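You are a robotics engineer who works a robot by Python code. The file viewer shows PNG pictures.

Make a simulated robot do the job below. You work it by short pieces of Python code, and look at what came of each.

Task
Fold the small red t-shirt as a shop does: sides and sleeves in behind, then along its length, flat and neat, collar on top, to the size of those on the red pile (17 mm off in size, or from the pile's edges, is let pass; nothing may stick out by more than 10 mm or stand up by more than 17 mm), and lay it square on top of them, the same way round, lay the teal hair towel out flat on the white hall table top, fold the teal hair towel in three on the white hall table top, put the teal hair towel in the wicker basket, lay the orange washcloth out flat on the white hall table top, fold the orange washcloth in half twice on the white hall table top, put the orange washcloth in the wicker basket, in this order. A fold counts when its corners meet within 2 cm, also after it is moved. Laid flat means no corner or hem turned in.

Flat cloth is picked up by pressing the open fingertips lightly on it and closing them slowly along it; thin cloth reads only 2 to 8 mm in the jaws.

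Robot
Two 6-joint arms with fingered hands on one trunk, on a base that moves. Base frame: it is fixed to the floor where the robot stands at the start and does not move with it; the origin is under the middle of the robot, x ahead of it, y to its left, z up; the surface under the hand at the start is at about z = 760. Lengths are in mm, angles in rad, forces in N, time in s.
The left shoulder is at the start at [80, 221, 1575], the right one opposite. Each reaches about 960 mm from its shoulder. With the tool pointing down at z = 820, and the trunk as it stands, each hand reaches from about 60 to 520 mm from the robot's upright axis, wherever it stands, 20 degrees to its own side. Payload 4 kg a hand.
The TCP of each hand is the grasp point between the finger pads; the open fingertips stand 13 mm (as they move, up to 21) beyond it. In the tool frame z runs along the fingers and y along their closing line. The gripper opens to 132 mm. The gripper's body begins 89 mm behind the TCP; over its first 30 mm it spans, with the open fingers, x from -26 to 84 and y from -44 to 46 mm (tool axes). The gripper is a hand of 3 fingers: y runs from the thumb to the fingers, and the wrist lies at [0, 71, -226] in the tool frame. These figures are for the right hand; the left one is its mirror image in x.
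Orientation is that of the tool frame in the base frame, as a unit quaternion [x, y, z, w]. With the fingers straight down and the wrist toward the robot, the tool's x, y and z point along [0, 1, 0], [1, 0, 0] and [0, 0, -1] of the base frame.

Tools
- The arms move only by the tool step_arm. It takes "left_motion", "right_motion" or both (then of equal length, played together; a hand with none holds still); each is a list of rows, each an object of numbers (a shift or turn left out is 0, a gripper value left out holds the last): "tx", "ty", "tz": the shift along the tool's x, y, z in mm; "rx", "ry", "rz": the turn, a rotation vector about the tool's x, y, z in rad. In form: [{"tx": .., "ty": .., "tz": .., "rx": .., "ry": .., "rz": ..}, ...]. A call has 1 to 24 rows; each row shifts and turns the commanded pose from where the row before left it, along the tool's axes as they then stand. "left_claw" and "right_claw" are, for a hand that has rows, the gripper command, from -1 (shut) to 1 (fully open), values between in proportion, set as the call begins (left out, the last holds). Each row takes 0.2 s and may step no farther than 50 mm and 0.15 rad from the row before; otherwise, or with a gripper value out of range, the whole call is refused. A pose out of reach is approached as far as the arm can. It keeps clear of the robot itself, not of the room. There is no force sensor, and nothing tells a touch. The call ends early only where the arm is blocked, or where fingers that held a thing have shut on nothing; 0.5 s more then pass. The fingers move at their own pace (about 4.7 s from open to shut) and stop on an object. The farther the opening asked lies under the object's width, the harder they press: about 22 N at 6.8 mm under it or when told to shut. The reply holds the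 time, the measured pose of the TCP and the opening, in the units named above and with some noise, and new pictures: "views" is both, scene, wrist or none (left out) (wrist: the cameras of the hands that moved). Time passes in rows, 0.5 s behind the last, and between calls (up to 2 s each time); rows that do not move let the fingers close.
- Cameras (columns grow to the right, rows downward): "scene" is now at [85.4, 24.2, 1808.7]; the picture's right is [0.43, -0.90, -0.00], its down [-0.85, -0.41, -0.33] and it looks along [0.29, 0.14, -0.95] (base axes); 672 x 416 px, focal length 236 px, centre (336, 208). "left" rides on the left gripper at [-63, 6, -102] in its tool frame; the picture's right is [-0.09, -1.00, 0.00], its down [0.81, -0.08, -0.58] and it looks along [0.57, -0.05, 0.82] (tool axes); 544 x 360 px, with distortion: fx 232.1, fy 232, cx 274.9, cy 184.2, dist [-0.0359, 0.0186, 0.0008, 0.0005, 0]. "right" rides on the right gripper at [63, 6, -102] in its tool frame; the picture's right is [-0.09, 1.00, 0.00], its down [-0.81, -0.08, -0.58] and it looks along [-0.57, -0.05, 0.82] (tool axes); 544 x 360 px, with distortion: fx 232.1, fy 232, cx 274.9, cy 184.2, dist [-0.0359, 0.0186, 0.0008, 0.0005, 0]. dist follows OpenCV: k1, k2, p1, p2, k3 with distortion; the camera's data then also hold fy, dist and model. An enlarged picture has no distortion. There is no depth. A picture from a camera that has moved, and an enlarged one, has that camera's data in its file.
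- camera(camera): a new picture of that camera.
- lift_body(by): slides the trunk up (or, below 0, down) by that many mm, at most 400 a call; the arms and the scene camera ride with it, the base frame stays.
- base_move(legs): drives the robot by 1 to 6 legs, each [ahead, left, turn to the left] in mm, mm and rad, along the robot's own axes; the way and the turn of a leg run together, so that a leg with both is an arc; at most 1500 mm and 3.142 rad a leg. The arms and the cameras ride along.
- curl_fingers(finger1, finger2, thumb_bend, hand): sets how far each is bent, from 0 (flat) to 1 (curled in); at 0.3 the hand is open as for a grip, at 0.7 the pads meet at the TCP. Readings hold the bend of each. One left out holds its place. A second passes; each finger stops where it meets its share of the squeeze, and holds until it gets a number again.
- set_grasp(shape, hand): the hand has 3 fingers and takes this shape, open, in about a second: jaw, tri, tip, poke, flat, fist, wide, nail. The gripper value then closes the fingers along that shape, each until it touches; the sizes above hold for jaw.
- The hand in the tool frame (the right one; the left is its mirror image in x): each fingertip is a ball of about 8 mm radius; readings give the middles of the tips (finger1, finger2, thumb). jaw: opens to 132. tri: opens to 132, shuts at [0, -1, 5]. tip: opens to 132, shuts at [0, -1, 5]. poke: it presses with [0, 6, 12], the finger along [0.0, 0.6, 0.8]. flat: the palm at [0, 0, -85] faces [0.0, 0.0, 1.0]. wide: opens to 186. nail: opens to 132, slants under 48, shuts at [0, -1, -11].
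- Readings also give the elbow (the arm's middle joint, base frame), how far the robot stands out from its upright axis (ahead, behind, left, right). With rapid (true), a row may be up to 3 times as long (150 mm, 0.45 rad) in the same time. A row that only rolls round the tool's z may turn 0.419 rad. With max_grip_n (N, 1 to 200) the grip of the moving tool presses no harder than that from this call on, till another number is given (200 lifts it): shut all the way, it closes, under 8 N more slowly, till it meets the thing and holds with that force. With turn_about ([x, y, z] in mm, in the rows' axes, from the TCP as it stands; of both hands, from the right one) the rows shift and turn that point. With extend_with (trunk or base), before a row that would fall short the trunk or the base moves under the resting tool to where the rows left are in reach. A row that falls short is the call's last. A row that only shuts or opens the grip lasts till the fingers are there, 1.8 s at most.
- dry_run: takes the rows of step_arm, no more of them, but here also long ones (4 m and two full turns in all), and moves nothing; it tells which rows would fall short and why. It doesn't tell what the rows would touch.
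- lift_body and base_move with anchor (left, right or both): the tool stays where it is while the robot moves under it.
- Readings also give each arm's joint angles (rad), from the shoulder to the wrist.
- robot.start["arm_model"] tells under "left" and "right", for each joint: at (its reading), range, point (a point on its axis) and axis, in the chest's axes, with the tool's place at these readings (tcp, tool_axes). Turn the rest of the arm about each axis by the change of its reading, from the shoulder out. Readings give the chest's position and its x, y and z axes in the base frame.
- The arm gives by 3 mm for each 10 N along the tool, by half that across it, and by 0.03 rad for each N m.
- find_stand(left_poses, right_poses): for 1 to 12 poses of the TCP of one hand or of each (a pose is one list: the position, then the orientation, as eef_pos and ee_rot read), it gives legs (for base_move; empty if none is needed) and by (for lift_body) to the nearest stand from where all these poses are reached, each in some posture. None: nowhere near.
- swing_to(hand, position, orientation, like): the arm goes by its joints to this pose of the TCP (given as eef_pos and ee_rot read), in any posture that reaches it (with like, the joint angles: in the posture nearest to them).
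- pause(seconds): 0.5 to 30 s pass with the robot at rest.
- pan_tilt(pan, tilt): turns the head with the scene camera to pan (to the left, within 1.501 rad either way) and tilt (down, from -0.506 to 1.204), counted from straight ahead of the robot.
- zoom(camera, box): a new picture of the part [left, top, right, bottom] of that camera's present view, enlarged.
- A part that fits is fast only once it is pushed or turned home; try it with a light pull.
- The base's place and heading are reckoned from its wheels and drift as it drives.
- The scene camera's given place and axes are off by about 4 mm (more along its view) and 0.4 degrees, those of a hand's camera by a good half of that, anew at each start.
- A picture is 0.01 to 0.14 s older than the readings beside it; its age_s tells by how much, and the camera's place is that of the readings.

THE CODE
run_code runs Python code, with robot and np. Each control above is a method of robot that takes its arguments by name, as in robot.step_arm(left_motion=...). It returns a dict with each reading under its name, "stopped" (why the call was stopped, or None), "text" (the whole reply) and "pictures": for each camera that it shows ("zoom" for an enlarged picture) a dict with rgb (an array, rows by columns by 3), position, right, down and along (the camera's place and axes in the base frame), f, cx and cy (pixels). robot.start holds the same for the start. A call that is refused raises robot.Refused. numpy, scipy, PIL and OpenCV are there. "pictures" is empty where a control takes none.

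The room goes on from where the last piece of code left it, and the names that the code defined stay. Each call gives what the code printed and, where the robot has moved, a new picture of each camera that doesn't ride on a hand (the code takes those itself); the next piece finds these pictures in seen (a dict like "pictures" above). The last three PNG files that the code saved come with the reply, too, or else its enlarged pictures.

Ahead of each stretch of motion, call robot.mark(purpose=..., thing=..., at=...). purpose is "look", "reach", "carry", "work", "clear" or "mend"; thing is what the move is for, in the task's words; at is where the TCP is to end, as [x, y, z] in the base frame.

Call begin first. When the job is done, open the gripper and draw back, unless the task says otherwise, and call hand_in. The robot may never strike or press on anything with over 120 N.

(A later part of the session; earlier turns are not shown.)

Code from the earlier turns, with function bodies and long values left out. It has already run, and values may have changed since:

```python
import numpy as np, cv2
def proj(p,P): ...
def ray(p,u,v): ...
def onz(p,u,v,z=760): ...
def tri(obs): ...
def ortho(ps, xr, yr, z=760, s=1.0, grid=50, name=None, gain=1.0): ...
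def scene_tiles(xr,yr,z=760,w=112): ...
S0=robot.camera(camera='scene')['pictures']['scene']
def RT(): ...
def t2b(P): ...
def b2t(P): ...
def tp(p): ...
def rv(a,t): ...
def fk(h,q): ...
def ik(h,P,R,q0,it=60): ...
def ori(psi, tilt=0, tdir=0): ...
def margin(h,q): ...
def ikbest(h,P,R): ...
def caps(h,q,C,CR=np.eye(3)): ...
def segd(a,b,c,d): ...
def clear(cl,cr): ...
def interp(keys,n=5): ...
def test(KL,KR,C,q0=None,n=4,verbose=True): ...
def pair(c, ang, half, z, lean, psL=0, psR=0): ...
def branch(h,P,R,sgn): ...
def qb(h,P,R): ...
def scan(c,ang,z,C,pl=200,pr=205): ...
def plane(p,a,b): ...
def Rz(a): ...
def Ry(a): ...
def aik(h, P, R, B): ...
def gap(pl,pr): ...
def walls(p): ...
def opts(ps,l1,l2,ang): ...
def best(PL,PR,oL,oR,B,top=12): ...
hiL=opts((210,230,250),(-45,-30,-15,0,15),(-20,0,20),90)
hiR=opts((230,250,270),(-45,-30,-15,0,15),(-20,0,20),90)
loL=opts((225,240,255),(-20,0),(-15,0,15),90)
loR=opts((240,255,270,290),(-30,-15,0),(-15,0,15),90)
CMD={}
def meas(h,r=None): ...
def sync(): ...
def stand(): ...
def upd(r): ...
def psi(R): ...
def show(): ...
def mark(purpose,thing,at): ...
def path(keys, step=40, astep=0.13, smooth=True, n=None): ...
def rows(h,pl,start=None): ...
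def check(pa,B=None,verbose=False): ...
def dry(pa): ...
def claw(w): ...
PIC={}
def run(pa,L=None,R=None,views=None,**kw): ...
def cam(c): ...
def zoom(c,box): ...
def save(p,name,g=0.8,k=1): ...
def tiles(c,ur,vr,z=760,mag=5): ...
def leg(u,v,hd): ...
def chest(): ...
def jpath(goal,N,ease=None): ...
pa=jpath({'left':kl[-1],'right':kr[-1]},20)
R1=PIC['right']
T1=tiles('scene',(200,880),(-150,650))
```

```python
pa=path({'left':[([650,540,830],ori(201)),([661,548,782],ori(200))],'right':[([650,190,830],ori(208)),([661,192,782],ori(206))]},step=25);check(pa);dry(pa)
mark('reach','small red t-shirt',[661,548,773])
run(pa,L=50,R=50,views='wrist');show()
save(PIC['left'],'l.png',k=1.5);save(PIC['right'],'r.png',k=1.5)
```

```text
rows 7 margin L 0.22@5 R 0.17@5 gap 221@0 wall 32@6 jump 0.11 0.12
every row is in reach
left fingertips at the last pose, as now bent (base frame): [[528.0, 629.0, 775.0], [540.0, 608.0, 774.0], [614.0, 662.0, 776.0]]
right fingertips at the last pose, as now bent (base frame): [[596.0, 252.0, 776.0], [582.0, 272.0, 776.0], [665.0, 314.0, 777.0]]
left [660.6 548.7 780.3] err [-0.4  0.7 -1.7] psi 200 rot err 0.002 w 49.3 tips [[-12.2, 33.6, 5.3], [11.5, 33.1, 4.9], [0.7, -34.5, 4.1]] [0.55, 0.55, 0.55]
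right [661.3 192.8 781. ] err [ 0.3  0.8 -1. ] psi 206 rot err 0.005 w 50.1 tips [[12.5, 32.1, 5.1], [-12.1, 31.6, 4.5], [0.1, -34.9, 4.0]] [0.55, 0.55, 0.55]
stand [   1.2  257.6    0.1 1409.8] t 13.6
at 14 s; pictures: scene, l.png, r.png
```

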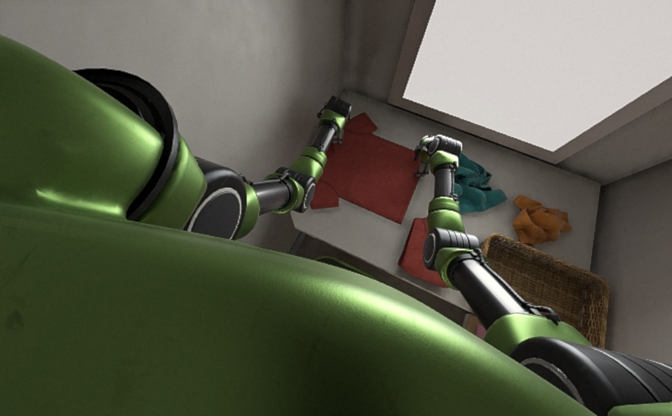

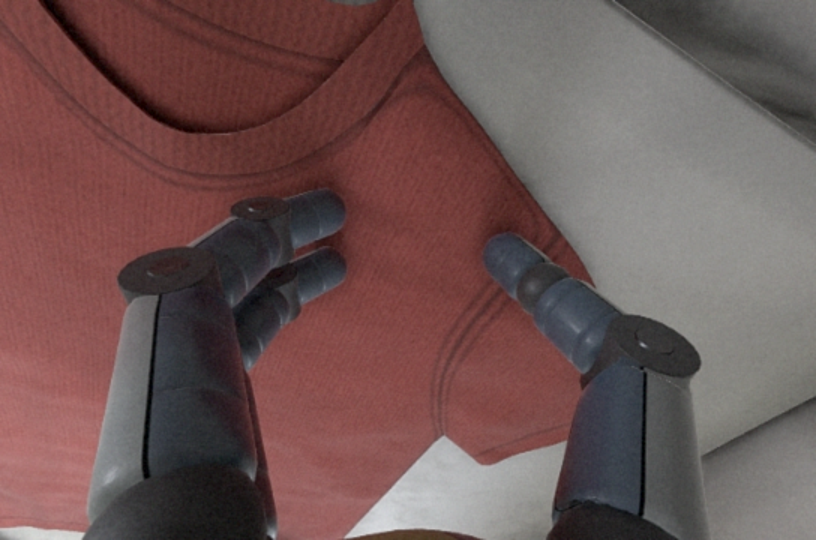

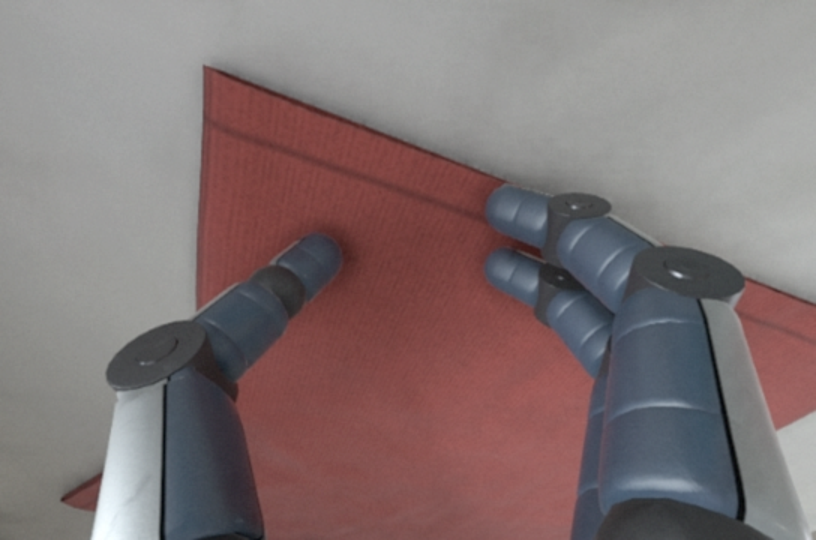

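```python
R2=PIC['right'];L2=PIC['left']
print(tri([(R2,204/1.5,65/1.5),(R1,144.5,19.5)]), onz(R2,204/1.5,65/1.5,761))
pa=path({'left':[([661,548,773],ori(200))],'right':[([661,192,772.5],ori(206))]},step=4)
run(pa,views='wrist');show()
save(PIC['left'],'l.png',k=1.5);save(PIC['right'],'r.png',k=1.5)
```

```text
(array([733.2, 159. , 774.5]), [np.float64(0.36280628377136215), np.float64(0.36280628377154756)]) [739.7 162.  761. ]
left [660.8 548.5 775.3] err [-0.2  0.5  2.3] psi 200 rot err 0.002 w 49.8 tips [[-12.2, 33.6, 5.3], [11.5, 33.1, 4.9], [0.7, -34.5, 4.1]] [0.55, 0.55, 0.55]
right [662.3 193.3 775.5] err [1.3 1.3 3. ] psi 206 rot err 0.005 w 50.1 tips [[12.1, 32.9, 4.3], [-11.7, 33.2, 5.3], [-0.8, -32.5, 4.4]] [0.55, 0.55, 0.55]
stand [   1.1  257.6    0.1 1410.1] t 14.8
at 15 s; pictures: scene, l.png, r.png
```

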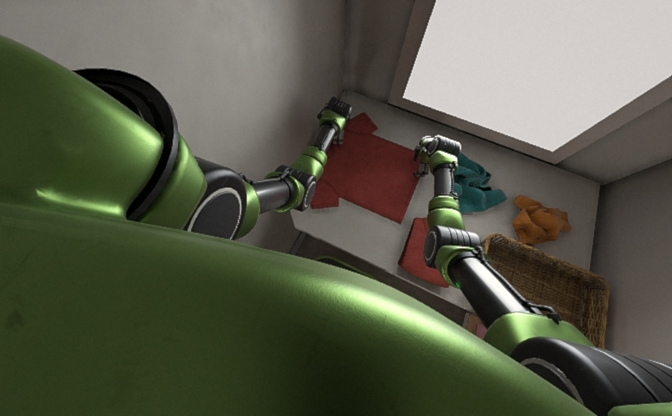

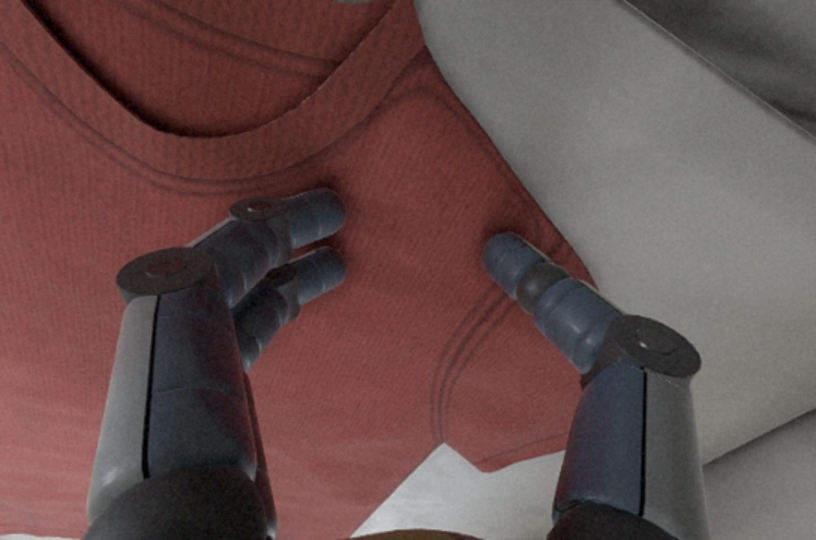

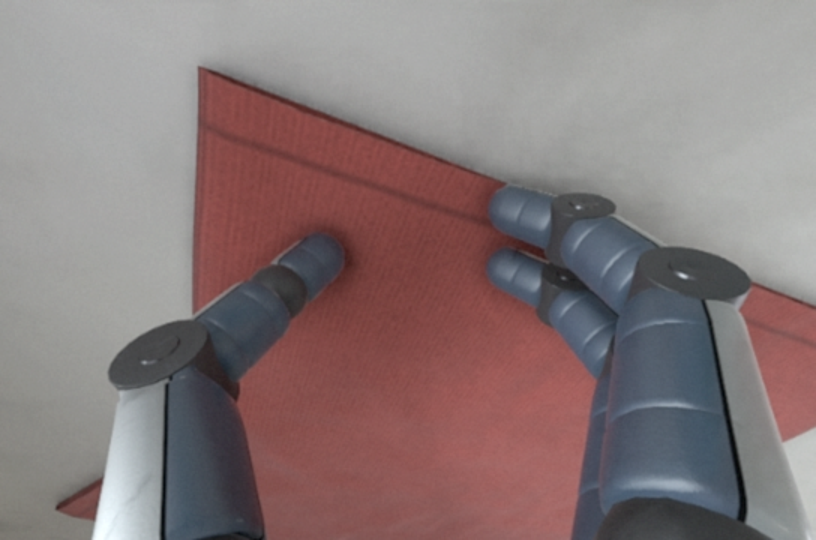

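```python
def hold(n,hs=('left','right'),dz=0):
    return {h:[(CMD[h][0]+[0,0,dz*(i+1)/n],CMD[h][1]) for i in range(n)] for h in hs}
run(hold(5,dz=0.7),L=22,R=22,views='wrist');show()
save(PIC['left'],'l.png',k=1.5);save(PIC['right'],'r.png',k=1.5);save(zoom('right',[200,70,400,200]),'z.png',k=1.5)
```

```text
left [661.3 548.6 774.2] err [0.3 0.6 0.5] psi 200 rot err 0.004 w 14.0 tips [[-11.7, 12.5, 4.0], [11.9, 12.9, 4.6], [0.3, -11.8, 3.2]] [0.68, 0.68, 0.67]
right [663.  193.1 774.7] err [2.  1.1 1.5] psi 206 rot err 0.002 w 10.9 tips [[11.1, 11.8, 5.1], [-12.4, 10.9, 3.6], [-0.2, -11.1, 3.6]] [0.68, 0.69, 0.68]
stand [   1.2  257.6    0.1 1409.9] t 17.0
at 17 s; pictures: scene, l.png, r.png, z.png
```

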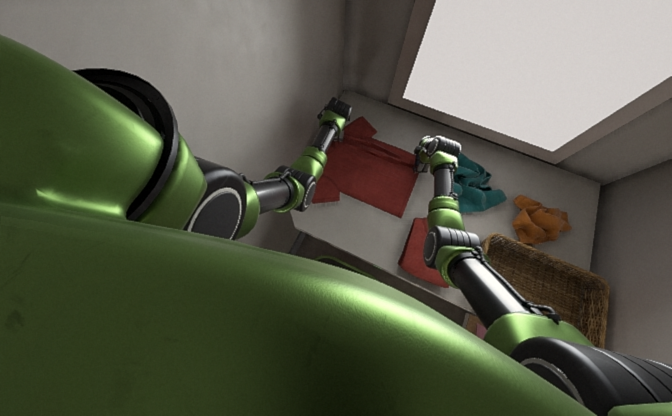

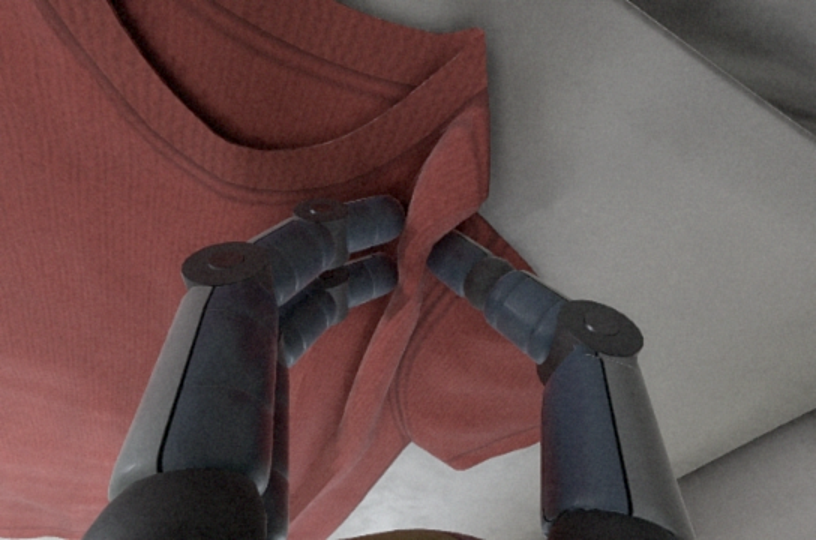

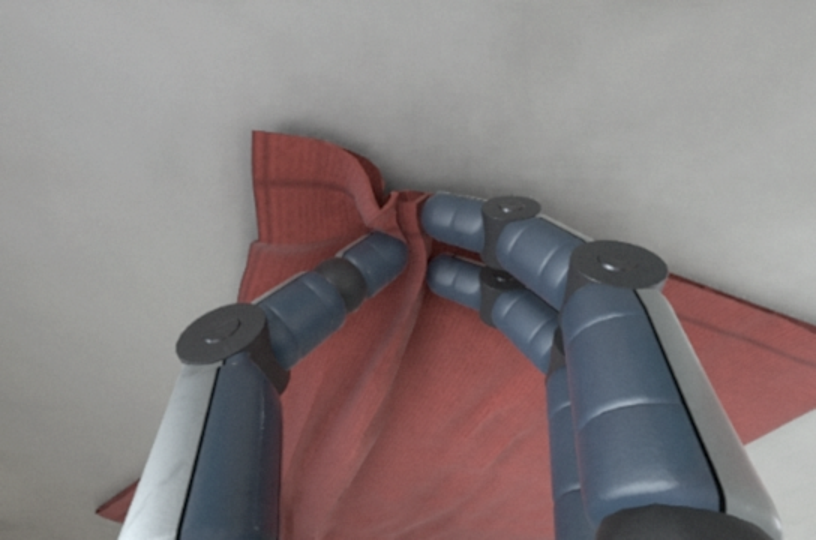

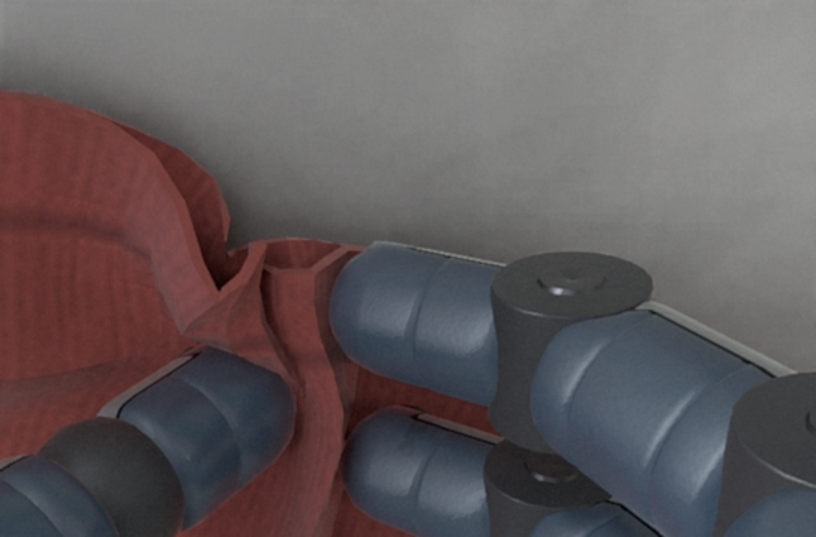

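```python
run(hold(4),L=0,R=0);show()
mark('work','small red t-shirt',[645,548,850])
pa=path({'left':[([659,549,795],ori(200)),([645,550,850],ori(200))],'right':[([659,191,795],ori(207)),([645,190,850],ori(208))]},step=14);check(pa)
run(pa,views='wrist');show()
save(PIC['left'],'l.png',k=1.5);save(PIC['right'],'r.png',k=1.5);save(zoom('scene',[290,90,470,230]),'z.png',k=1.5)
```

```text
left [660.5 548.1 773.3] err [-0.5  0.1 -0.4] psi 200 rot err 0.002 w 10.1 tips [[-12.1, 8.3, 3.3], [11.8, 9.1, 3.2], [-0.5, -6.1, 0.3]] [0.71, 0.7, 0.69]
right [662.4 192.9 773.5] err [1.4 0.9 0.3] psi 206 rot err 0.002 w 8.4 tips [[11.8, 8.3, 3.3], [-12.2, 6.8, 3.1], [0.8, -6.1, 0.8]] [0.71, 0.71, 0.78]
stand [   1.1  257.6    0.1 1409.8] t 18.2
rows 6 margin L 0.16@5 R 0.16@5 gap 258@0 wall 30@5 jump 0.06 0.06
left [644.8 550.7 848.2] err [-0.2  0.7 -1.8] psi 200 rot err 0.002 w 9.2 tips [[-12.1, 8.3, 3.3], [11.8, 9.1, 3.2], [-0.5, -6.1, 0.3]] [0.71, 0.7, 0.79]
right [645.8 190.9 847.8] err [ 0.8  0.9 -2.2] psi 208 rot err 0.005 w 8.4 tips [[11.8, 8.3, 3.3], [-12.2, 6.8, 3.1], [0.8, -6.1, 0.8]] [0.71, 0.71, 0.78]
stand [   1.2  257.6    0.1 1409.8] t 20.2
at 20 s; pictures: scene, l.png, r.png, z.png
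```

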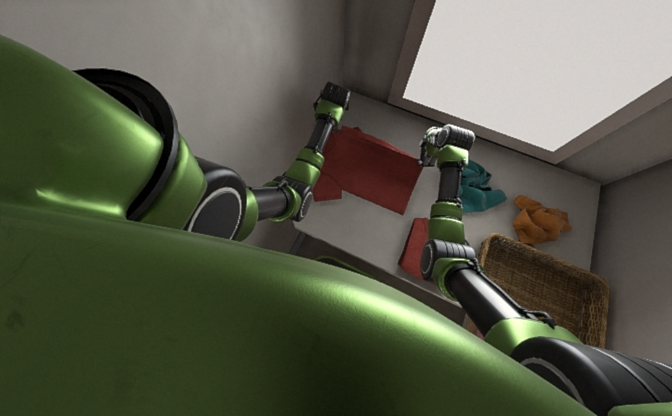

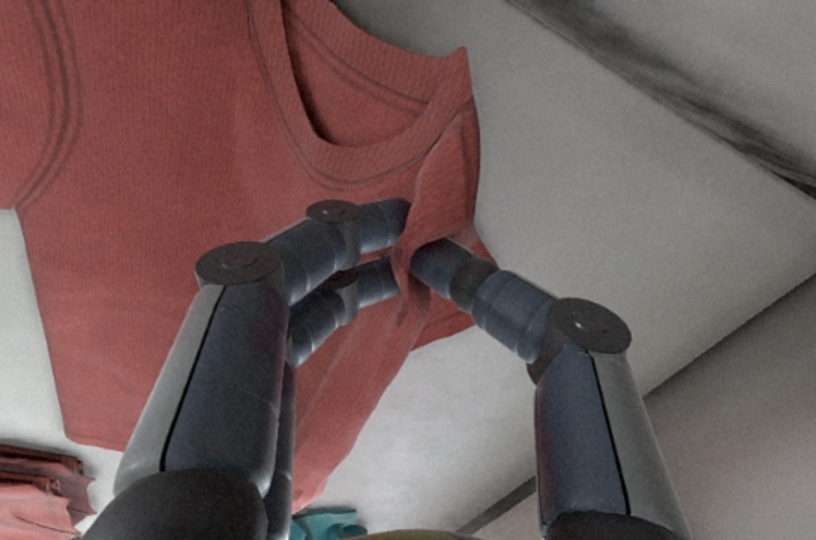

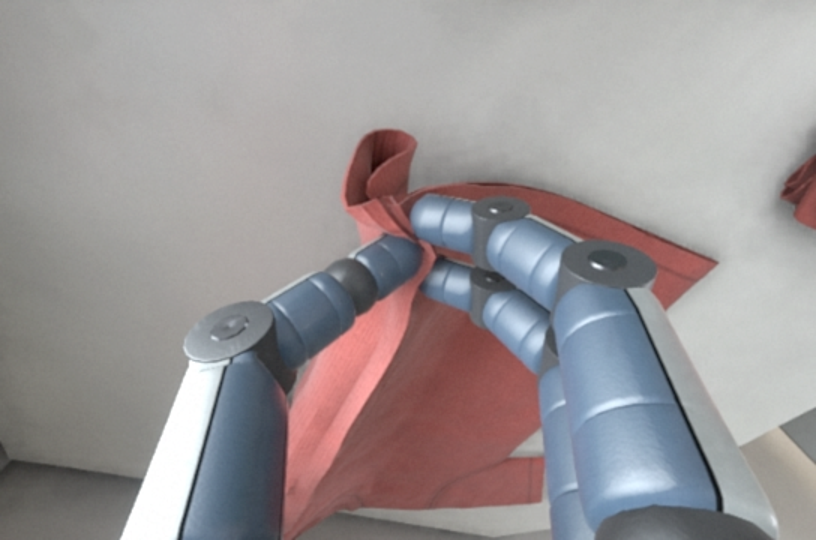

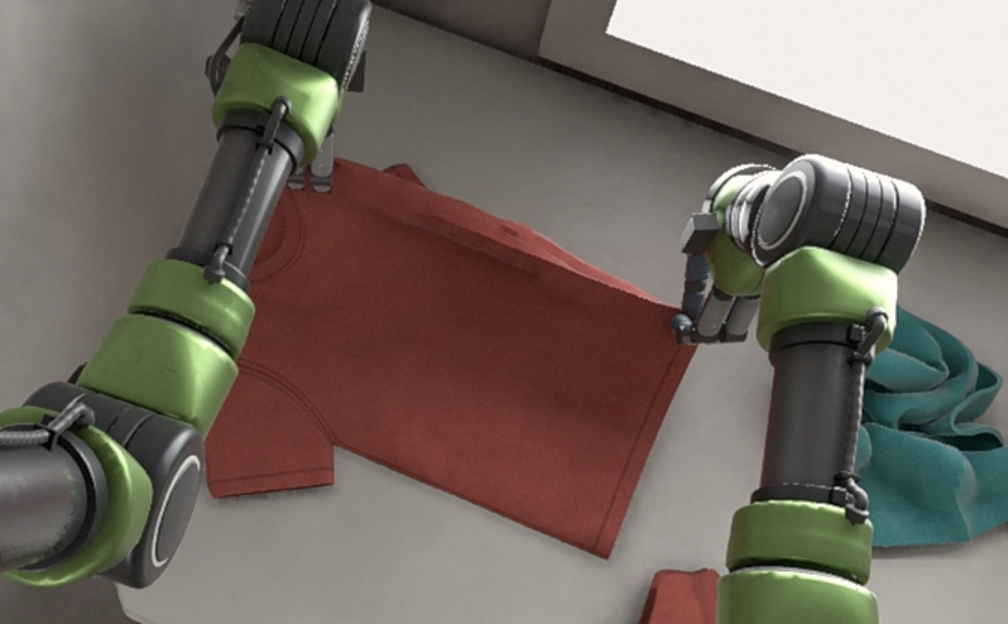

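```python
p2L=opts((225,240,255),(0,),(0,),90);p2R=opts((255,270),(0,),(0,),90)
e2L=opts((225,240,255),(-30,-20),(0,),90);e2R=opts((255,270),(-30,-20),(0,),90)
out=[]
for u0 in(330,370):
 for ub in(0,-60):
  for vb in(80,130,180,230):
   for hd in(10,20,30,40):
    for cz in(1410,1450,1490):
        B=(ub,vb,hd,cz);s=[]
        for v,z,a,b in((195,790,loL,loR),(565,1115,hiL,hiR),(380,950,hiL,hiR)):
            s.append(best([u0,v,z],[u0+360,v,z],a,b,B,6)[0])
            if s[-1]<0.1: break
        else:
            s.append(best([u0+65,505,775],[u0+370,430,775],p2L,p2R,B)[0])
            s.append(best([u0+65,200,800],[u0+370,280,800],e2L,e2R,B)[0])
        out.append((min(s),u0,B,np.round(s,2).tolist()))
out.sort(key=lambda x:-x[0])
for o in out[:14]:print('%.2f'%o[0],o[1:])
```

```text
0.10 (370, (-60, 180, 40, 1490), [0.1])
0.09 (330, (-60, 180, 10, 1410), [0.12, 0.09])
0.09 (370, (0, 80, 30, 1490), [0.09])
0.08 (330, (-60, 130, 30, 1490), [0.08])
0.08 (370, (0, 180, 40, 1410), [0.08])
0.08 (330, (-60, 130, 20, 1450), [0.08])
0.07 (370, (0, 80, 20, 1450), [0.07])
0.07 (370, (-60, 130, 30, 1450), [0.07])
0.07 (330, (0, 80, 20, 1490), [0.07])
0.07 (370, (0, 180, 20, 1490), [0.07])
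0.07 (330, (0, 180, 10, 1490), [0.07])
0.06 (370, (0, 180, 10, 1450), [0.06])
0.05 (370, (-60, 130, 40, 1490), [0.05])
0.05 (330, (0, 230, 30, 1410), [0.05])
at 20 s; pictures: none, as the robot has not moved
```

```python
loL=opts((200,210,225,240,255),(-20,0,15),(-15,0,15,30),90);loR=opts((240,255,270,290),(-45,-30,-15,0),(-15,0,15),90)
for B in[(0,200,30,1490),(0,100,30,1450),(0,50,30,1410),(0,100,20,1410),(0,180,20,1450),(0,100,40,1410)]:
  for u0 in(330,380):
    print(B,u0,best([u0,195,790],[u0+360,195,790],loL,loR,B,20))
out=[]
for u0 in(330,370):
 for ub in(0,-60):
  for vb in(30,80,130,180,230):
   for hd in(10,20,30,40):
    for cz in(1370,1410,1450,1490):
        B=(ub,vb,hd,cz);s=[]
        for v,z,a,b in((195,790,loL,loR),(565,1115,hiL,hiR),(380,950,hiL,hiR)):
            s.append(best([u0,v,z],[u0+360,v,z],a,b,B,8)[0])
            if s[-1]<0.1: break
        else:
            s.append(best([u0+65,505,775],[u0+370,430,775],p2L,p2R,B)[0])
            s.append(best([u0+65,200,800],[u0+370,280,800],loL,e2R,B)[0])
        out.append((min(s),u0,B,np.round(s,2).tolist()))
out=[o for o in out if len(o[3])==5];out.sort(key=lambda x:-x[0])
for o in out[:14]:print('%.2f'%o[0],o[1:])
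```

```text
(0, 200, 30, 1490) 330 (np.float64(0.4301625905038365), (200, 15, 15), (240, 0, 15), np.float64(0.6653294249924306), np.float64(0.4301625905038365), np.float64(108.43174907728991))
(0, 200, 30, 1490) 380 (np.float64(0.20908603939188727), (200, 15, 15), (240, 0, 15), np.float64(0.654320353184299), np.float64(0.20908603939188727), np.float64(121.21852373394239))
(0, 100, 30, 1450) 330 (np.float64(0.4847442700613108), (210, 15, 0), (240, 0, 15), np.float64(0.9205907297535916), np.float64(0.4847442700613108), np.float64(116.84971260181996))
(0, 100, 30, 1450) 380 (np.float64(0.26098880622390275), (210, 15, 15), (240, 0, 15), np.float64(0.9868125042179672), np.float64(0.26098880622390275), np.float64(137.10748955622074))
(0, 50, 30, 1410) 330 (np.float64(0.5551307993805472), (210, 0, 30), (240, 0, 15), np.float64(0.7907566737615048), np.float64(0.5551307993805472), np.float64(141.64180917106864))
(0, 50, 30, 1410) 380 (np.float64(0.3278258345381952), (210, 0, 30), (240, 0, 15), np.float64(0.8867239746512283), np.float64(0.3278258345381952), np.float64(139.56330148439167))
(0, 100, 20, 1410) 330 (np.float64(0.47318625053736546), (200, 0, 15), (240, 0, 15), np.float64(0.7270693066894198), np.float64(0.47318625053736546), np.float64(98.78215703756229))
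(0, 100, 20, 1410) 380 (np.float64(0.23569738088987682), (200, 0, 30), (240, 0, 15), np.float64(0.8572843560306498), np.float64(0.23569738088987682), np.float64(142.48957735607172))
(0, 180, 20, 1450) 330 (np.float64(0.439267206638339), (200, 15, 0), (240, 0, 15), np.float64(0.9091605325674651), np.float64(0.439267206638339), np.float64(92.2606163404233))
(0, 180, 20, 1450) 380 (np.float64(0.20354332057790847), (200, 15, 0), (240, 0, 15), np.float64(0.9679067183036105), np.float64(0.20354332057790847), np.float64(96.42068399191359))
(0, 100, 40, 1410) 330 (np.float64(0.7615105384964034), (200, 15, 30), (240, -15, 15), np.float64(0.8119696107876766), np.float64(0.7799679336927314), np.float64(152.30210769928067))
(0, 100, 40, 1410) 380 (np.float64(0.6067114380574404), (200, 15, 30), (240, 0, 15), np.float64(0.869520161024115), np.float64(0.6067114380574404), np.float64(139.36476047295713))
0.27 (330, (0, 230, 40, 1370), [0.27, 0.36, 0.4, 0.41, 0.31])
0.27 (330, (0, 180, 40, 1370), [0.42, 0.4, 0.41, 0.27, 0.44])
0.25 (330, (0, 230, 40, 1410), [0.3, 0.41, 0.46, 0.25, 0.42])
0.21 (370, (0, 230, 40, 1370), [0.24, 0.41, 0.45, 0.21, 0.34])
0.20 (330, (0, 230, 30, 1370), [0.31, 0.31, 0.34, 0.2, 0.38])
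0.12 (330, (0, 180, 40, 1410), [0.44, 0.46, 0.49, 0.12, 0.49])
0.11 (330, (0, 130, 40, 1370), [0.63, 0.38, 0.46, 0.11, 0.52])
0.11 (330, (-60, 230, 40, 1370), [0.26, 0.44, 0.5, 0.11, 0.31])
0.08 (330, (0, 230, 40, 1450), [0.43, 0.42, 0.54, 0.08, 0.33])
0.08 (370, (0, 180, 40, 1370), [0.38, 0.46, 0.45, 0.08, 0.4])
0.06 (370, (0, 230, 40, 1410), [0.3, 0.47, 0.52, 0.06, 0.31])
0.05 (330, (0, 180, 30, 1370), [0.57, 0.31, 0.42, 0.05, 0.48])
0.05 (330, (0, 230, 30, 1410), [0.41, 0.32, 0.43, 0.05, 0.38])
0.00 (370, (0, 230, 30, 1370), [0.48, 0.38, 0.42, 0.0, 0.33])
at 20 s; pictures: none, as the robot has not moved
```

```python
def search(phi,Re):
    f=np.radians(phi);c=np.array([-np.sin(f),np.cos(f)]);a=np.array([np.cos(f),np.sin(f)]);Re=np.array(Re,float);Le=Re+360*c
    loL=opts((phi+165,phi+180),(-20,0),(-15,0,15,30),phi);loR=opts((phi+175,phi+190,phi+205),(-35,-20),(-15,0,15),phi)
    hiL=opts((phi+135,phi+150,phi+165,phi+180),(-45,-30,-15),(-20,0,20),phi);hiR=opts((phi+160,phi+180,phi+200),(-45,-30,-15,0),(-20,0,20),phi)
    p2L=opts((phi+135,phi+150,phi+165),(0,),(0,),phi);p2R=opts((phi+165,phi+180),(0,),(0,),phi)
    e2L=opts((phi+135,phi+150,phi+165),(-20,0),(0,15),phi);e2R=opts((phi+165,phi+180),(-30,-20),(0,),phi)
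    K=[(Le,Re,790,loL,loR),(Le+360*a,Re+360*a,1115,hiL,hiR),(Le+180*a,Re+180*a,950,hiL,hiR),(Le-65*c+310*a,Re-10*c+235*a,775,p2L,p2R),(Le-65*c+10*a,Re-10*c+90*a,800,e2L,e2R)]
    out=[]
    for ub in(0,):
      for vb in(80,130,180,230):
       for hd in(10,20,30,40):
        for cz in(1370,1410,1450,1490):
            B=(ub,vb,hd,cz);s=[]
            for l,r,z,x,y in K:
                s.append(best([*l,z],[*r,z],x,y,B,8)[0])
                if s[-1]<0.05:break
            out.append((min(s),B,np.round(s,2).tolist()))
    out.sort(key=lambda x:-x[0]);print(phi,Re,Le)
    for o in out[:5]:print('  %.2f'%o[0],o[1:])
    for l,r,z,x,y in K: print('     ',l,r,best([*l,z],[*r,z],x,y,out[0][1],12)[1:3])
search(75,(665,160));search(70,(650,140));search(80,(680,180))
```

```text
75 [665. 160.] [317.3 253.2]
  0.24 ((0, 180, 40, 1370), [0.52, 0.44, 0.52, 0.29, 0.24])
  0.19 ((0, 230, 30, 1370), [0.49, 0.44, 0.48, 0.21, 0.19])
  0.15 ((0, 130, 40, 1370), [0.6, 0.44, 0.59, 0.15, 0.43])
  0.14 ((0, 180, 40, 1410), [0.52, 0.44, 0.56, 0.14, 0.29])
  0.13 ((0, 230, 40, 1410), [0.45, 0.44, 0.51, 0.25, 0.13])
      [317.3 253.2] [665. 160.] ((240, 0, 30), (250, -35, -15))
      [410.4 600.9] [758.2 507.7] ((255, -45, 20), (255, -45, 20))
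      [363.9 427. ] [711.6 333.9] ((210, -45, 20), (255, -45, -20))
      [460.3 535.8] [735.5 384.4] ((225, 0, 0), (240, 0, 0))
      [382.6 246. ] [698.  244.3] ((210, 0, 15), (255, -30, 0))
70 [650. 140.] [311.7 263.1]
  0.32 ((0, 180, 40, 1370), [0.54, 0.44, 0.58, 0.35, 0.32])
  0.26 ((0, 230, 30, 1370), [0.53, 0.44, 0.54, 0.27, 0.26])
  0.22 ((0, 130, 40, 1370), [0.66, 0.44, 0.6, 0.22, 0.52])
  0.20 ((0, 180, 40, 1410), [0.58, 0.44, 0.61, 0.2, 0.35])
  0.17 ((0, 230, 40, 1410), [0.48, 0.44, 0.58, 0.3, 0.17])
      [311.7 263.1] [650. 140.] ((235, 0, 30), (245, -35, -15))
      [434.8 601.4] [773.1 478.3] ((250, -45, 20), (250, -45, 20))
      [373.3 432.3] [711.6 309.1] ((205, -45, 20), (250, -45, -20))
      [478.8 532.2] [739.8 357.4] ((220, 0, 0), (235, 0, 0))
      [376.2 250.3] [690.2 221.2] ((205, 0, 15), (250, -30, 0))
80 [680. 180.] [325.5 242.5]
  0.17 ((0, 180, 40, 1370), [0.48, 0.48, 0.53, 0.22, 0.17])
  0.12 ((0, 230, 30, 1370), [0.41, 0.41, 0.46, 0.15, 0.12])
  0.09 ((0, 230, 40, 1410), [0.4, 0.48, 0.52, 0.2, 0.09])
  0.08 ((0, 130, 40, 1370), [0.54, 0.48, 0.52, 0.08, 0.34])
  0.07 ((0, 180, 40, 1410), [0.49, 0.48, 0.56, 0.07, 0.24])
      [325.5 242.5] [680. 180.] ((245, 0, 30), (255, -20, -15))
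      [388. 597.] [742.5 534.5] ((260, -45, 0), (260, -45, 20))
      [356.7 419.8] [711.3 357.3] ((230, -30, 20), (260, -45, -20))
      [443.3 536.5] [730.7 409.7] ((230, 0, 0), (245, 0, 0))
      [391.2 241.1] [705.5 266.9] ((215, 0, 15), (260, -30, 0))
at 20 s; pictures: none, as the robot has not moved
```

```python
save(zoom('scene',[280,215,520,364]),'a.png',g=0.55,k=1.5)
S=cam('scene')
ortho([S],(-100,400),(-500,700),z=250,s=1,name='b.png',gain=2)
ortho([tp(S0)],(-100,400),(-600,300),z=450,s=1.2,name='c.png',gain=2);
```

```text
at 20 s; pictures: a.png, b.png, c.png
```

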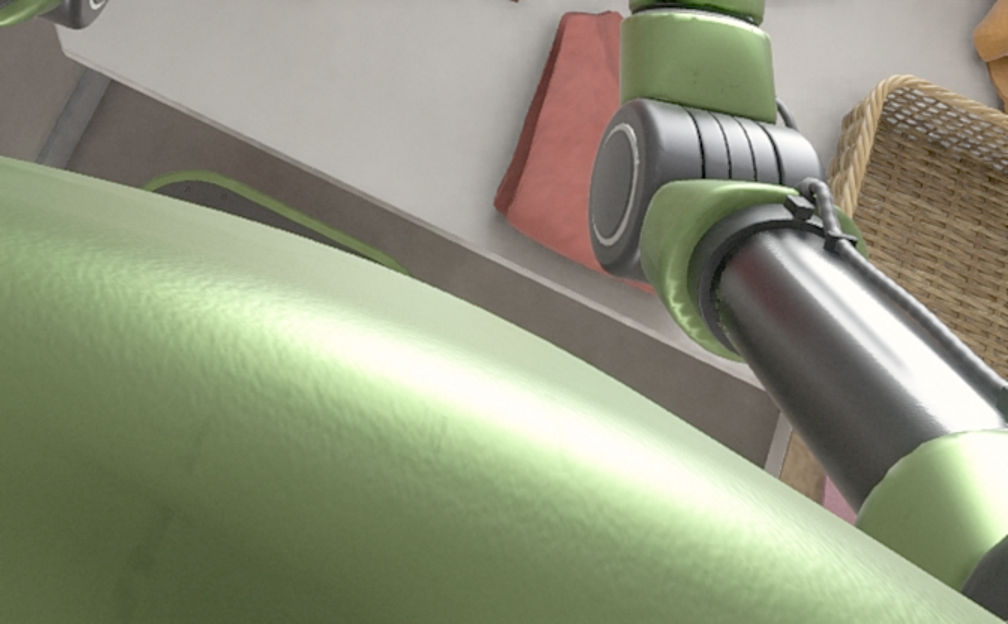

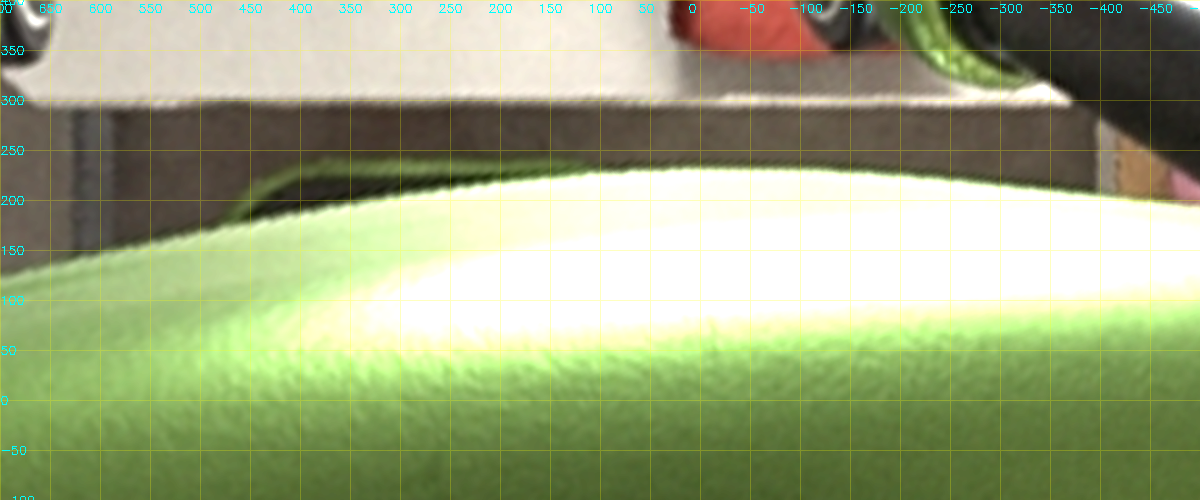

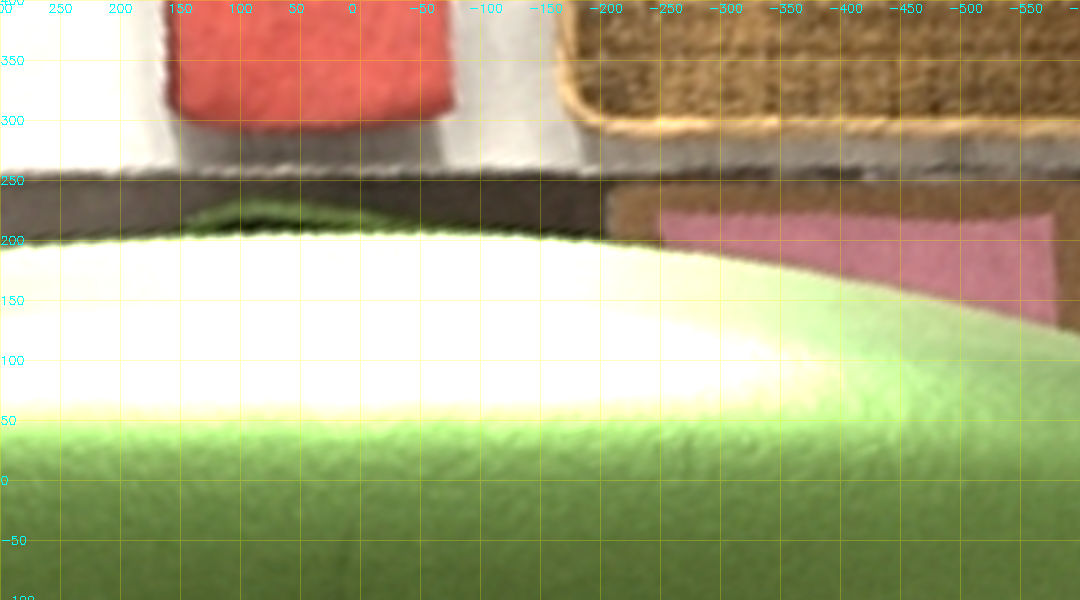

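```python
def O(ps,lean,side,ang): return rv([np.cos(np.radians(ang)),np.sin(np.radians(ang)),0],-np.radians(side))@ori(ps,lean,ang)
PHI=73;f=np.radians(PHI);cc=np.array([-np.sin(f),np.cos(f),0]);aa=np.array([np.cos(f),np.sin(f),0]);Z=np.array([0,0,1.])
Re=np.array([658,152,0.]);Le=Re+361*cc
B2=(0,165,40,1410)
def rel(P,R,Bf,Bt):
    Q=Rz(np.radians(Bt[2]-Bf[2]));return Q@(np.array(P)-[Bf[0],Bf[1],0])+[Bt[0],Bt[1],0],Q@R
back=-50*np.array([np.cos(np.radians(40)),np.sin(np.radians(40)),0])
LS=(Le+360*aa+1120*Z+back,O(250,-35,0,PHI));RS=(Re+360*aa+1120*Z+back,O(262,-35,0,PHI))
l1=rel(*LS,B2,stand());r1=rel(*RS,B2,stand());print(l1[0],r1[0])
def mid(ang,c,z,pl,pr,lean):
    d=np.array([-np.sin(np.radians(ang)),np.cos(np.radians(ang)),0])*180.3;c=np.array([*c,z]);return (c+d,ori(pl,lean,ang)),(c-d,ori(pr,lean,ang))
m1=mid(2,(600,360),960,203,210,-12);m2=mid(14,(605,300),1080,206,214,-28);m3=mid(25,(630,225),1120,208,218,-33)
paA=path({'left':[m1[0],m2[0],m3[0],l1],'right':[m1[1],m2[1],m3[1],r1]},step=26);check(paA);dry(paA)
print([round(np.linalg.norm(a[0]-b[0])) for a,b in zip(paA['left'],paA['right'])])
def laykeys():
    KL=[];KR=[]
    for s,z,pl,ll,sl,pr,lr,sr in[(352,1115,250,-35,0,262,-35,0),(300,1068,250,-35,0,262,-35,0),(170,940,245,-25,12,258,-35,0),(60,835,240,-8,22,255,-35,-5),(0,788,238,0,25,252,-35,-8)]:
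        KL.append((Le+s*aa+z*Z,O(pl,ll,sl,PHI)));KR.append((Re+s*aa+z*Z,O(pr,lr,sr,PHI)))
    return {'left':KL,'right':KR}
keep=dict(CMD);CMD['left']=LS;CMD['right']=RS
paB=path(laykeys(),step=24);check(paB,B2,verbose=True);CMD.update(keep)
```

```text
[ 552.1  324.6 1120. ] [ 749.3   22.2 1120. ]
rows 17 margin L 0.16@0 R 0.15@1 gap 179@16 wall 31@0 jump 0.12 0.12
every row is in reach
left fingertips at the last pose, as now bent (base frame): [[488.0, 409.0, 1112.0], [503.0, 390.0, 1110.0], [504.0, 406.0, 1122.0]]
right fingertips at the last pose, as now bent (base frame): [[745.0, 120.0, 1113.0], [727.0, 137.0, 1111.0], [742.0, 137.0, 1121.0]]
[360, 360, 360, 360, 361, 361, 360, 360, 360, 361, 361, 360, 360, 361, 361, 361, 361]
rows 22 margin L 0.49@10 R 0.50@21 gap 102@15 wall 51@1 jump 0.07 0.06
0 [-0.64, 0.29, 2.0, -1.11, -1.46, -2.4] 0.54 [0.23, 0.61, 1.47, 0.97, -1.17, 2.2] 0.80 179 56
1 [-0.63, 0.31, 1.96, -1.11, -1.45, -2.38] 0.56 [0.23, 0.63, 1.41, 0.98, -1.15, 2.17] 0.80 175 51
2 [-0.65, 0.28, 1.96, -1.13, -1.45, -2.34] 0.55 [0.25, 0.6, 1.44, 1.0, -1.16, 2.16] 0.84 169 63
3 [-0.7, 0.24, 1.95, -1.17, -1.47, -2.29] 0.54 [0.28, 0.54, 1.48, 1.02, -1.17, 2.13] 0.83 158 85
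4 [-0.75, 0.2, 1.95, -1.19, -1.49, -2.23] 0.52 [0.3, 0.49, 1.51, 1.05, -1.18, 2.09] 0.82 149 94
5 [-0.78, 0.17, 1.96, -1.18, -1.5, -2.18] 0.51 [0.33, 0.45, 1.53, 1.07, -1.19, 2.07] 0.82 145 99
6 [-0.81, 0.13, 1.96, -1.17, -1.51, -2.12] 0.50 [0.35, 0.4, 1.55, 1.09, -1.19, 2.04] 0.82 141 104
7 [-0.84, 0.1, 1.96, -1.16, -1.51, -2.07] 0.50 [0.38, 0.36, 1.56, 1.11, -1.19, 2.01] 0.81 136 109
8 [-0.87, 0.07, 1.96, -1.15, -1.52, -2.0] 0.49 [0.41, 0.33, 1.56, 1.13, -1.2, 1.97] 0.81 131 114
9 [-0.9, 0.04, 1.95, -1.14, -1.52, -1.94] 0.49 [0.44, 0.29, 1.56, 1.15, -1.2, 1.93] 0.80 124 119
10 [-0.93, 0.01, 1.94, -1.13, -1.52, -1.88] 0.49 [0.46, 0.26, 1.56, 1.18, -1.21, 1.89] 0.80 117 124
11 [-0.97, -0.02, 1.92, -1.12, -1.52, -1.81] 0.49 [0.5, 0.23, 1.55, 1.2, -1.22, 1.85] 0.79 110 129
12 [-1.0, -0.04, 1.91, -1.1, -1.51, -1.75] 0.50 [0.53, 0.2, 1.54, 1.22, -1.23, 1.82] 0.78 106 134
13 [-1.02, -0.07, 1.91, -1.06, -1.49, -1.7] 0.52 [0.56, 0.19, 1.51, 1.25, -1.25, 1.78] 0.76 104 138
14 [-1.04, -0.09, 1.9, -1.03, -1.47, -1.64] 0.54 [0.6, 0.17, 1.48, 1.27, -1.26, 1.74] 0.74 103 142
15 [-1.07, -0.12, 1.88, -1.0, -1.44, -1.58] 0.57 [0.64, 0.16, 1.45, 1.29, -1.29, 1.71] 0.72 102 146
16 [-1.09, -0.14, 1.86, -0.97, -1.41, -1.52] 0.60 [0.67, 0.15, 1.41, 1.3, -1.31, 1.67] 0.70 102 150
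17 [-1.12, -0.16, 1.84, -0.94, -1.37, -1.47] 0.64 [0.71, 0.15, 1.37, 1.32, -1.33, 1.63] 0.68 104 154
18 [-1.15, -0.17, 1.82, -0.92, -1.33, -1.41] 0.67 [0.75, 0.14, 1.32, 1.33, -1.36, 1.6] 0.65 106 159
19 [-1.18, -0.18, 1.79, -0.9, -1.3, -1.36] 0.69 [0.8, 0.15, 1.28, 1.33, -1.38, 1.57] 0.62 109 163
20 [-1.21, -0.19, 1.75, -0.88, -1.26, -1.3] 0.66 [0.84, 0.15, 1.22, 1.34, -1.41, 1.54] 0.56 113 168
21 [-1.24, -0.19, 1.72, -0.87, -1.23, -1.25] 0.63 [0.89, 0.16, 1.17, 1.33, -1.43, 1.51] 0.50 120 173
at 20 s; pictures: scene
```

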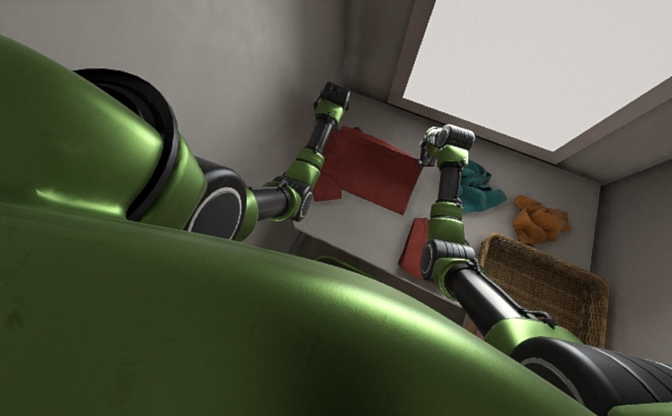

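```python
mark('work','small red t-shirt',LS[0])
if run(paA):
    show()
    upd(robot.base_move(legs=[leg(*B2[:3])]));sync();show()
    save(cam('left'),'l.png',k=1.5);save(cam('right'),'r.png',k=1.5)
    S=cam('scene');c=proj(S,[(CMD['left'][0]+CMD['right'][0])/2-100*Z])[0];save(zoom('scene',[c[0]-130,max(0,c[1]-80),c[0]+130,max(0,c[1]-80)+161]),'z.png',k=1.5)
```

```text
left [ 553.3  324.1 1118.7] err [ 1.2 -0.5 -1.3] psi 209 rot err 0.004 w 9.0 tips [[-12.1, 8.3, 3.3], [11.8, 9.1, 3.2], [-0.5, -6.1, 0.3]] [0.71, 0.7, 0.79]
right [ 750.6   21.6 1118.1] err [ 1.2 -0.7 -1.9] psi 224 rot err 0.003 w 8.4 tips [[11.8, 8.3, 3.3], [-12.2, 6.8, 3.1], [0.8, -6.1, 0.8]] [0.71, 0.71, 0.78]
stand [   1.2  257.6    0.1 1409.8] t 25.1
left [ 382.5  572.7 1118.3] err [0. 0. 0.] psi 249 rot err 0.000 w 9.0 tips [[-12.1, 8.3, 3.3], [11.8, 9.1, 3.2], [-0.2, -5.7, 0.3]] [0.71, 0.7, 0.79]
right [ 727.7  465.7 1118. ] err [0. 0. 0.] psi 264 rot err 0.000 w 8.4 tips [[11.8, 8.3, 3.3], [-12.2, 6.8, 3.1], [0.8, -6.1, 0.8]] [0.71, 0.71, 0.78]
stand [  -0.   168.5   39.9 1409.8] t 27.7
at 29 s; pictures: scene, l.png, r.png, z.png
```

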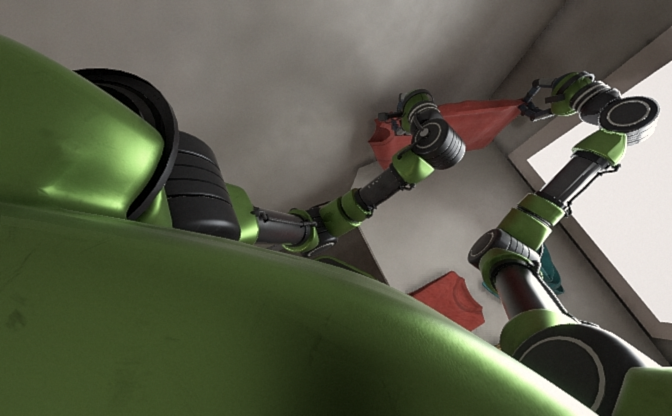

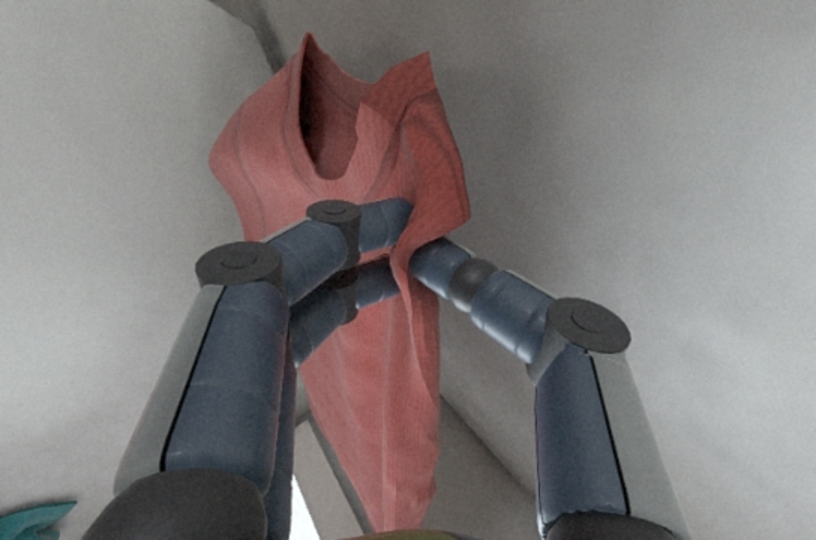

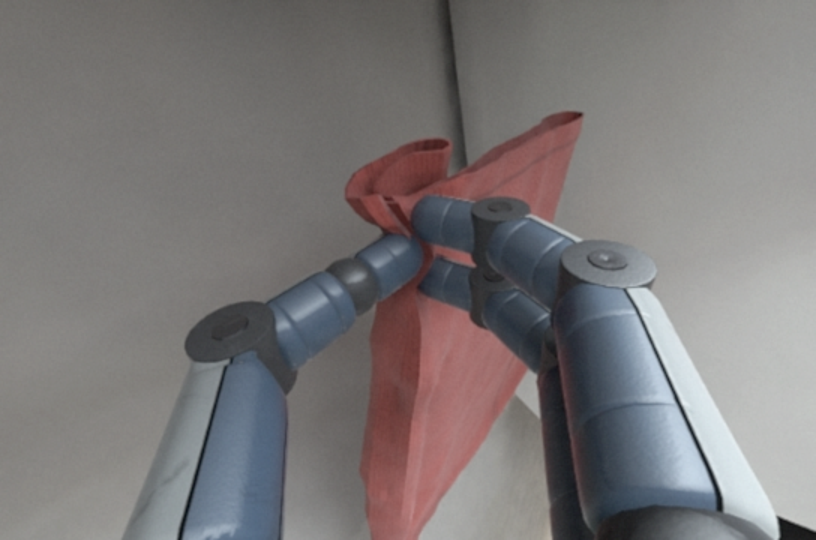

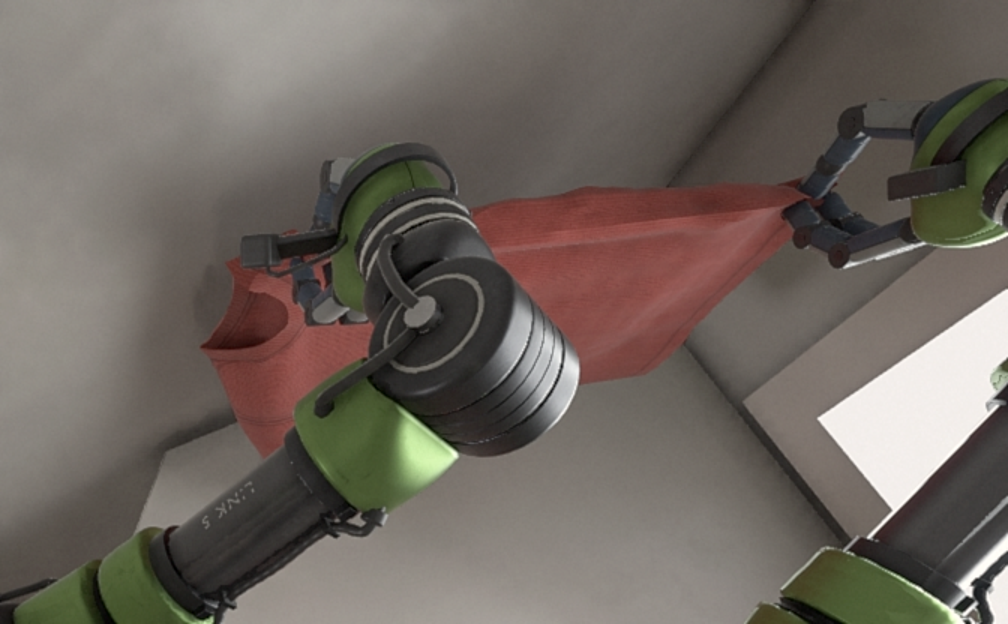

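```python
pa=path(laykeys(),step=22);check(pa);dry(pa)
mark('work','small red t-shirt',pa['left'][-1][0])
run(pa,views='wrist');show()
save(PIC['left'],'l.png',k=1.5);save(PIC['right'],'r.png',k=1.5)
ortho(tiles('scene',(220,850),(60,640)),(200,860),(40,660),s=1.5,name='s.png',gain=1.3);
```

```text
rows 24 margin L 0.48@11 R 0.49@23 gap 100@17 wall 51@1 jump 0.06 0.05
every row is in reach
left fingertips at the last pose, as now bent (base frame): [[260.0, 297.0, 779.0], [280.0, 287.0, 789.0], [274.0, 305.0, 788.0]]
right fingertips at the last pose, as now bent (base frame): [[638.0, 240.0, 780.0], [615.0, 244.0, 784.0], [629.0, 252.0, 791.0]]
left [312.8 256.7 787.8] err [-0.  -0.9 -0.2] psi 239 rot err 0.002 w 9.0 tips [[-12.1, 8.3, 3.3], [11.8, 9.1, 3.2], [-0.2, -5.7, 0.3]] [0.71, 0.7, 0.79]
right [657.7 151.6 788.4] err [-0.3 -0.4  0.4] psi 246 rot err 0.004 w 8.4 tips [[11.8, 8.3, 3.3], [-12.2, 6.8, 3.1], [0.8, -6.1, 0.8]] [0.71, 0.71, 0.78]
stand [  -0.   168.4   39.9 1409.8] t 34.5
at 35 s; pictures: scene, l.png, r.png, s.png
```

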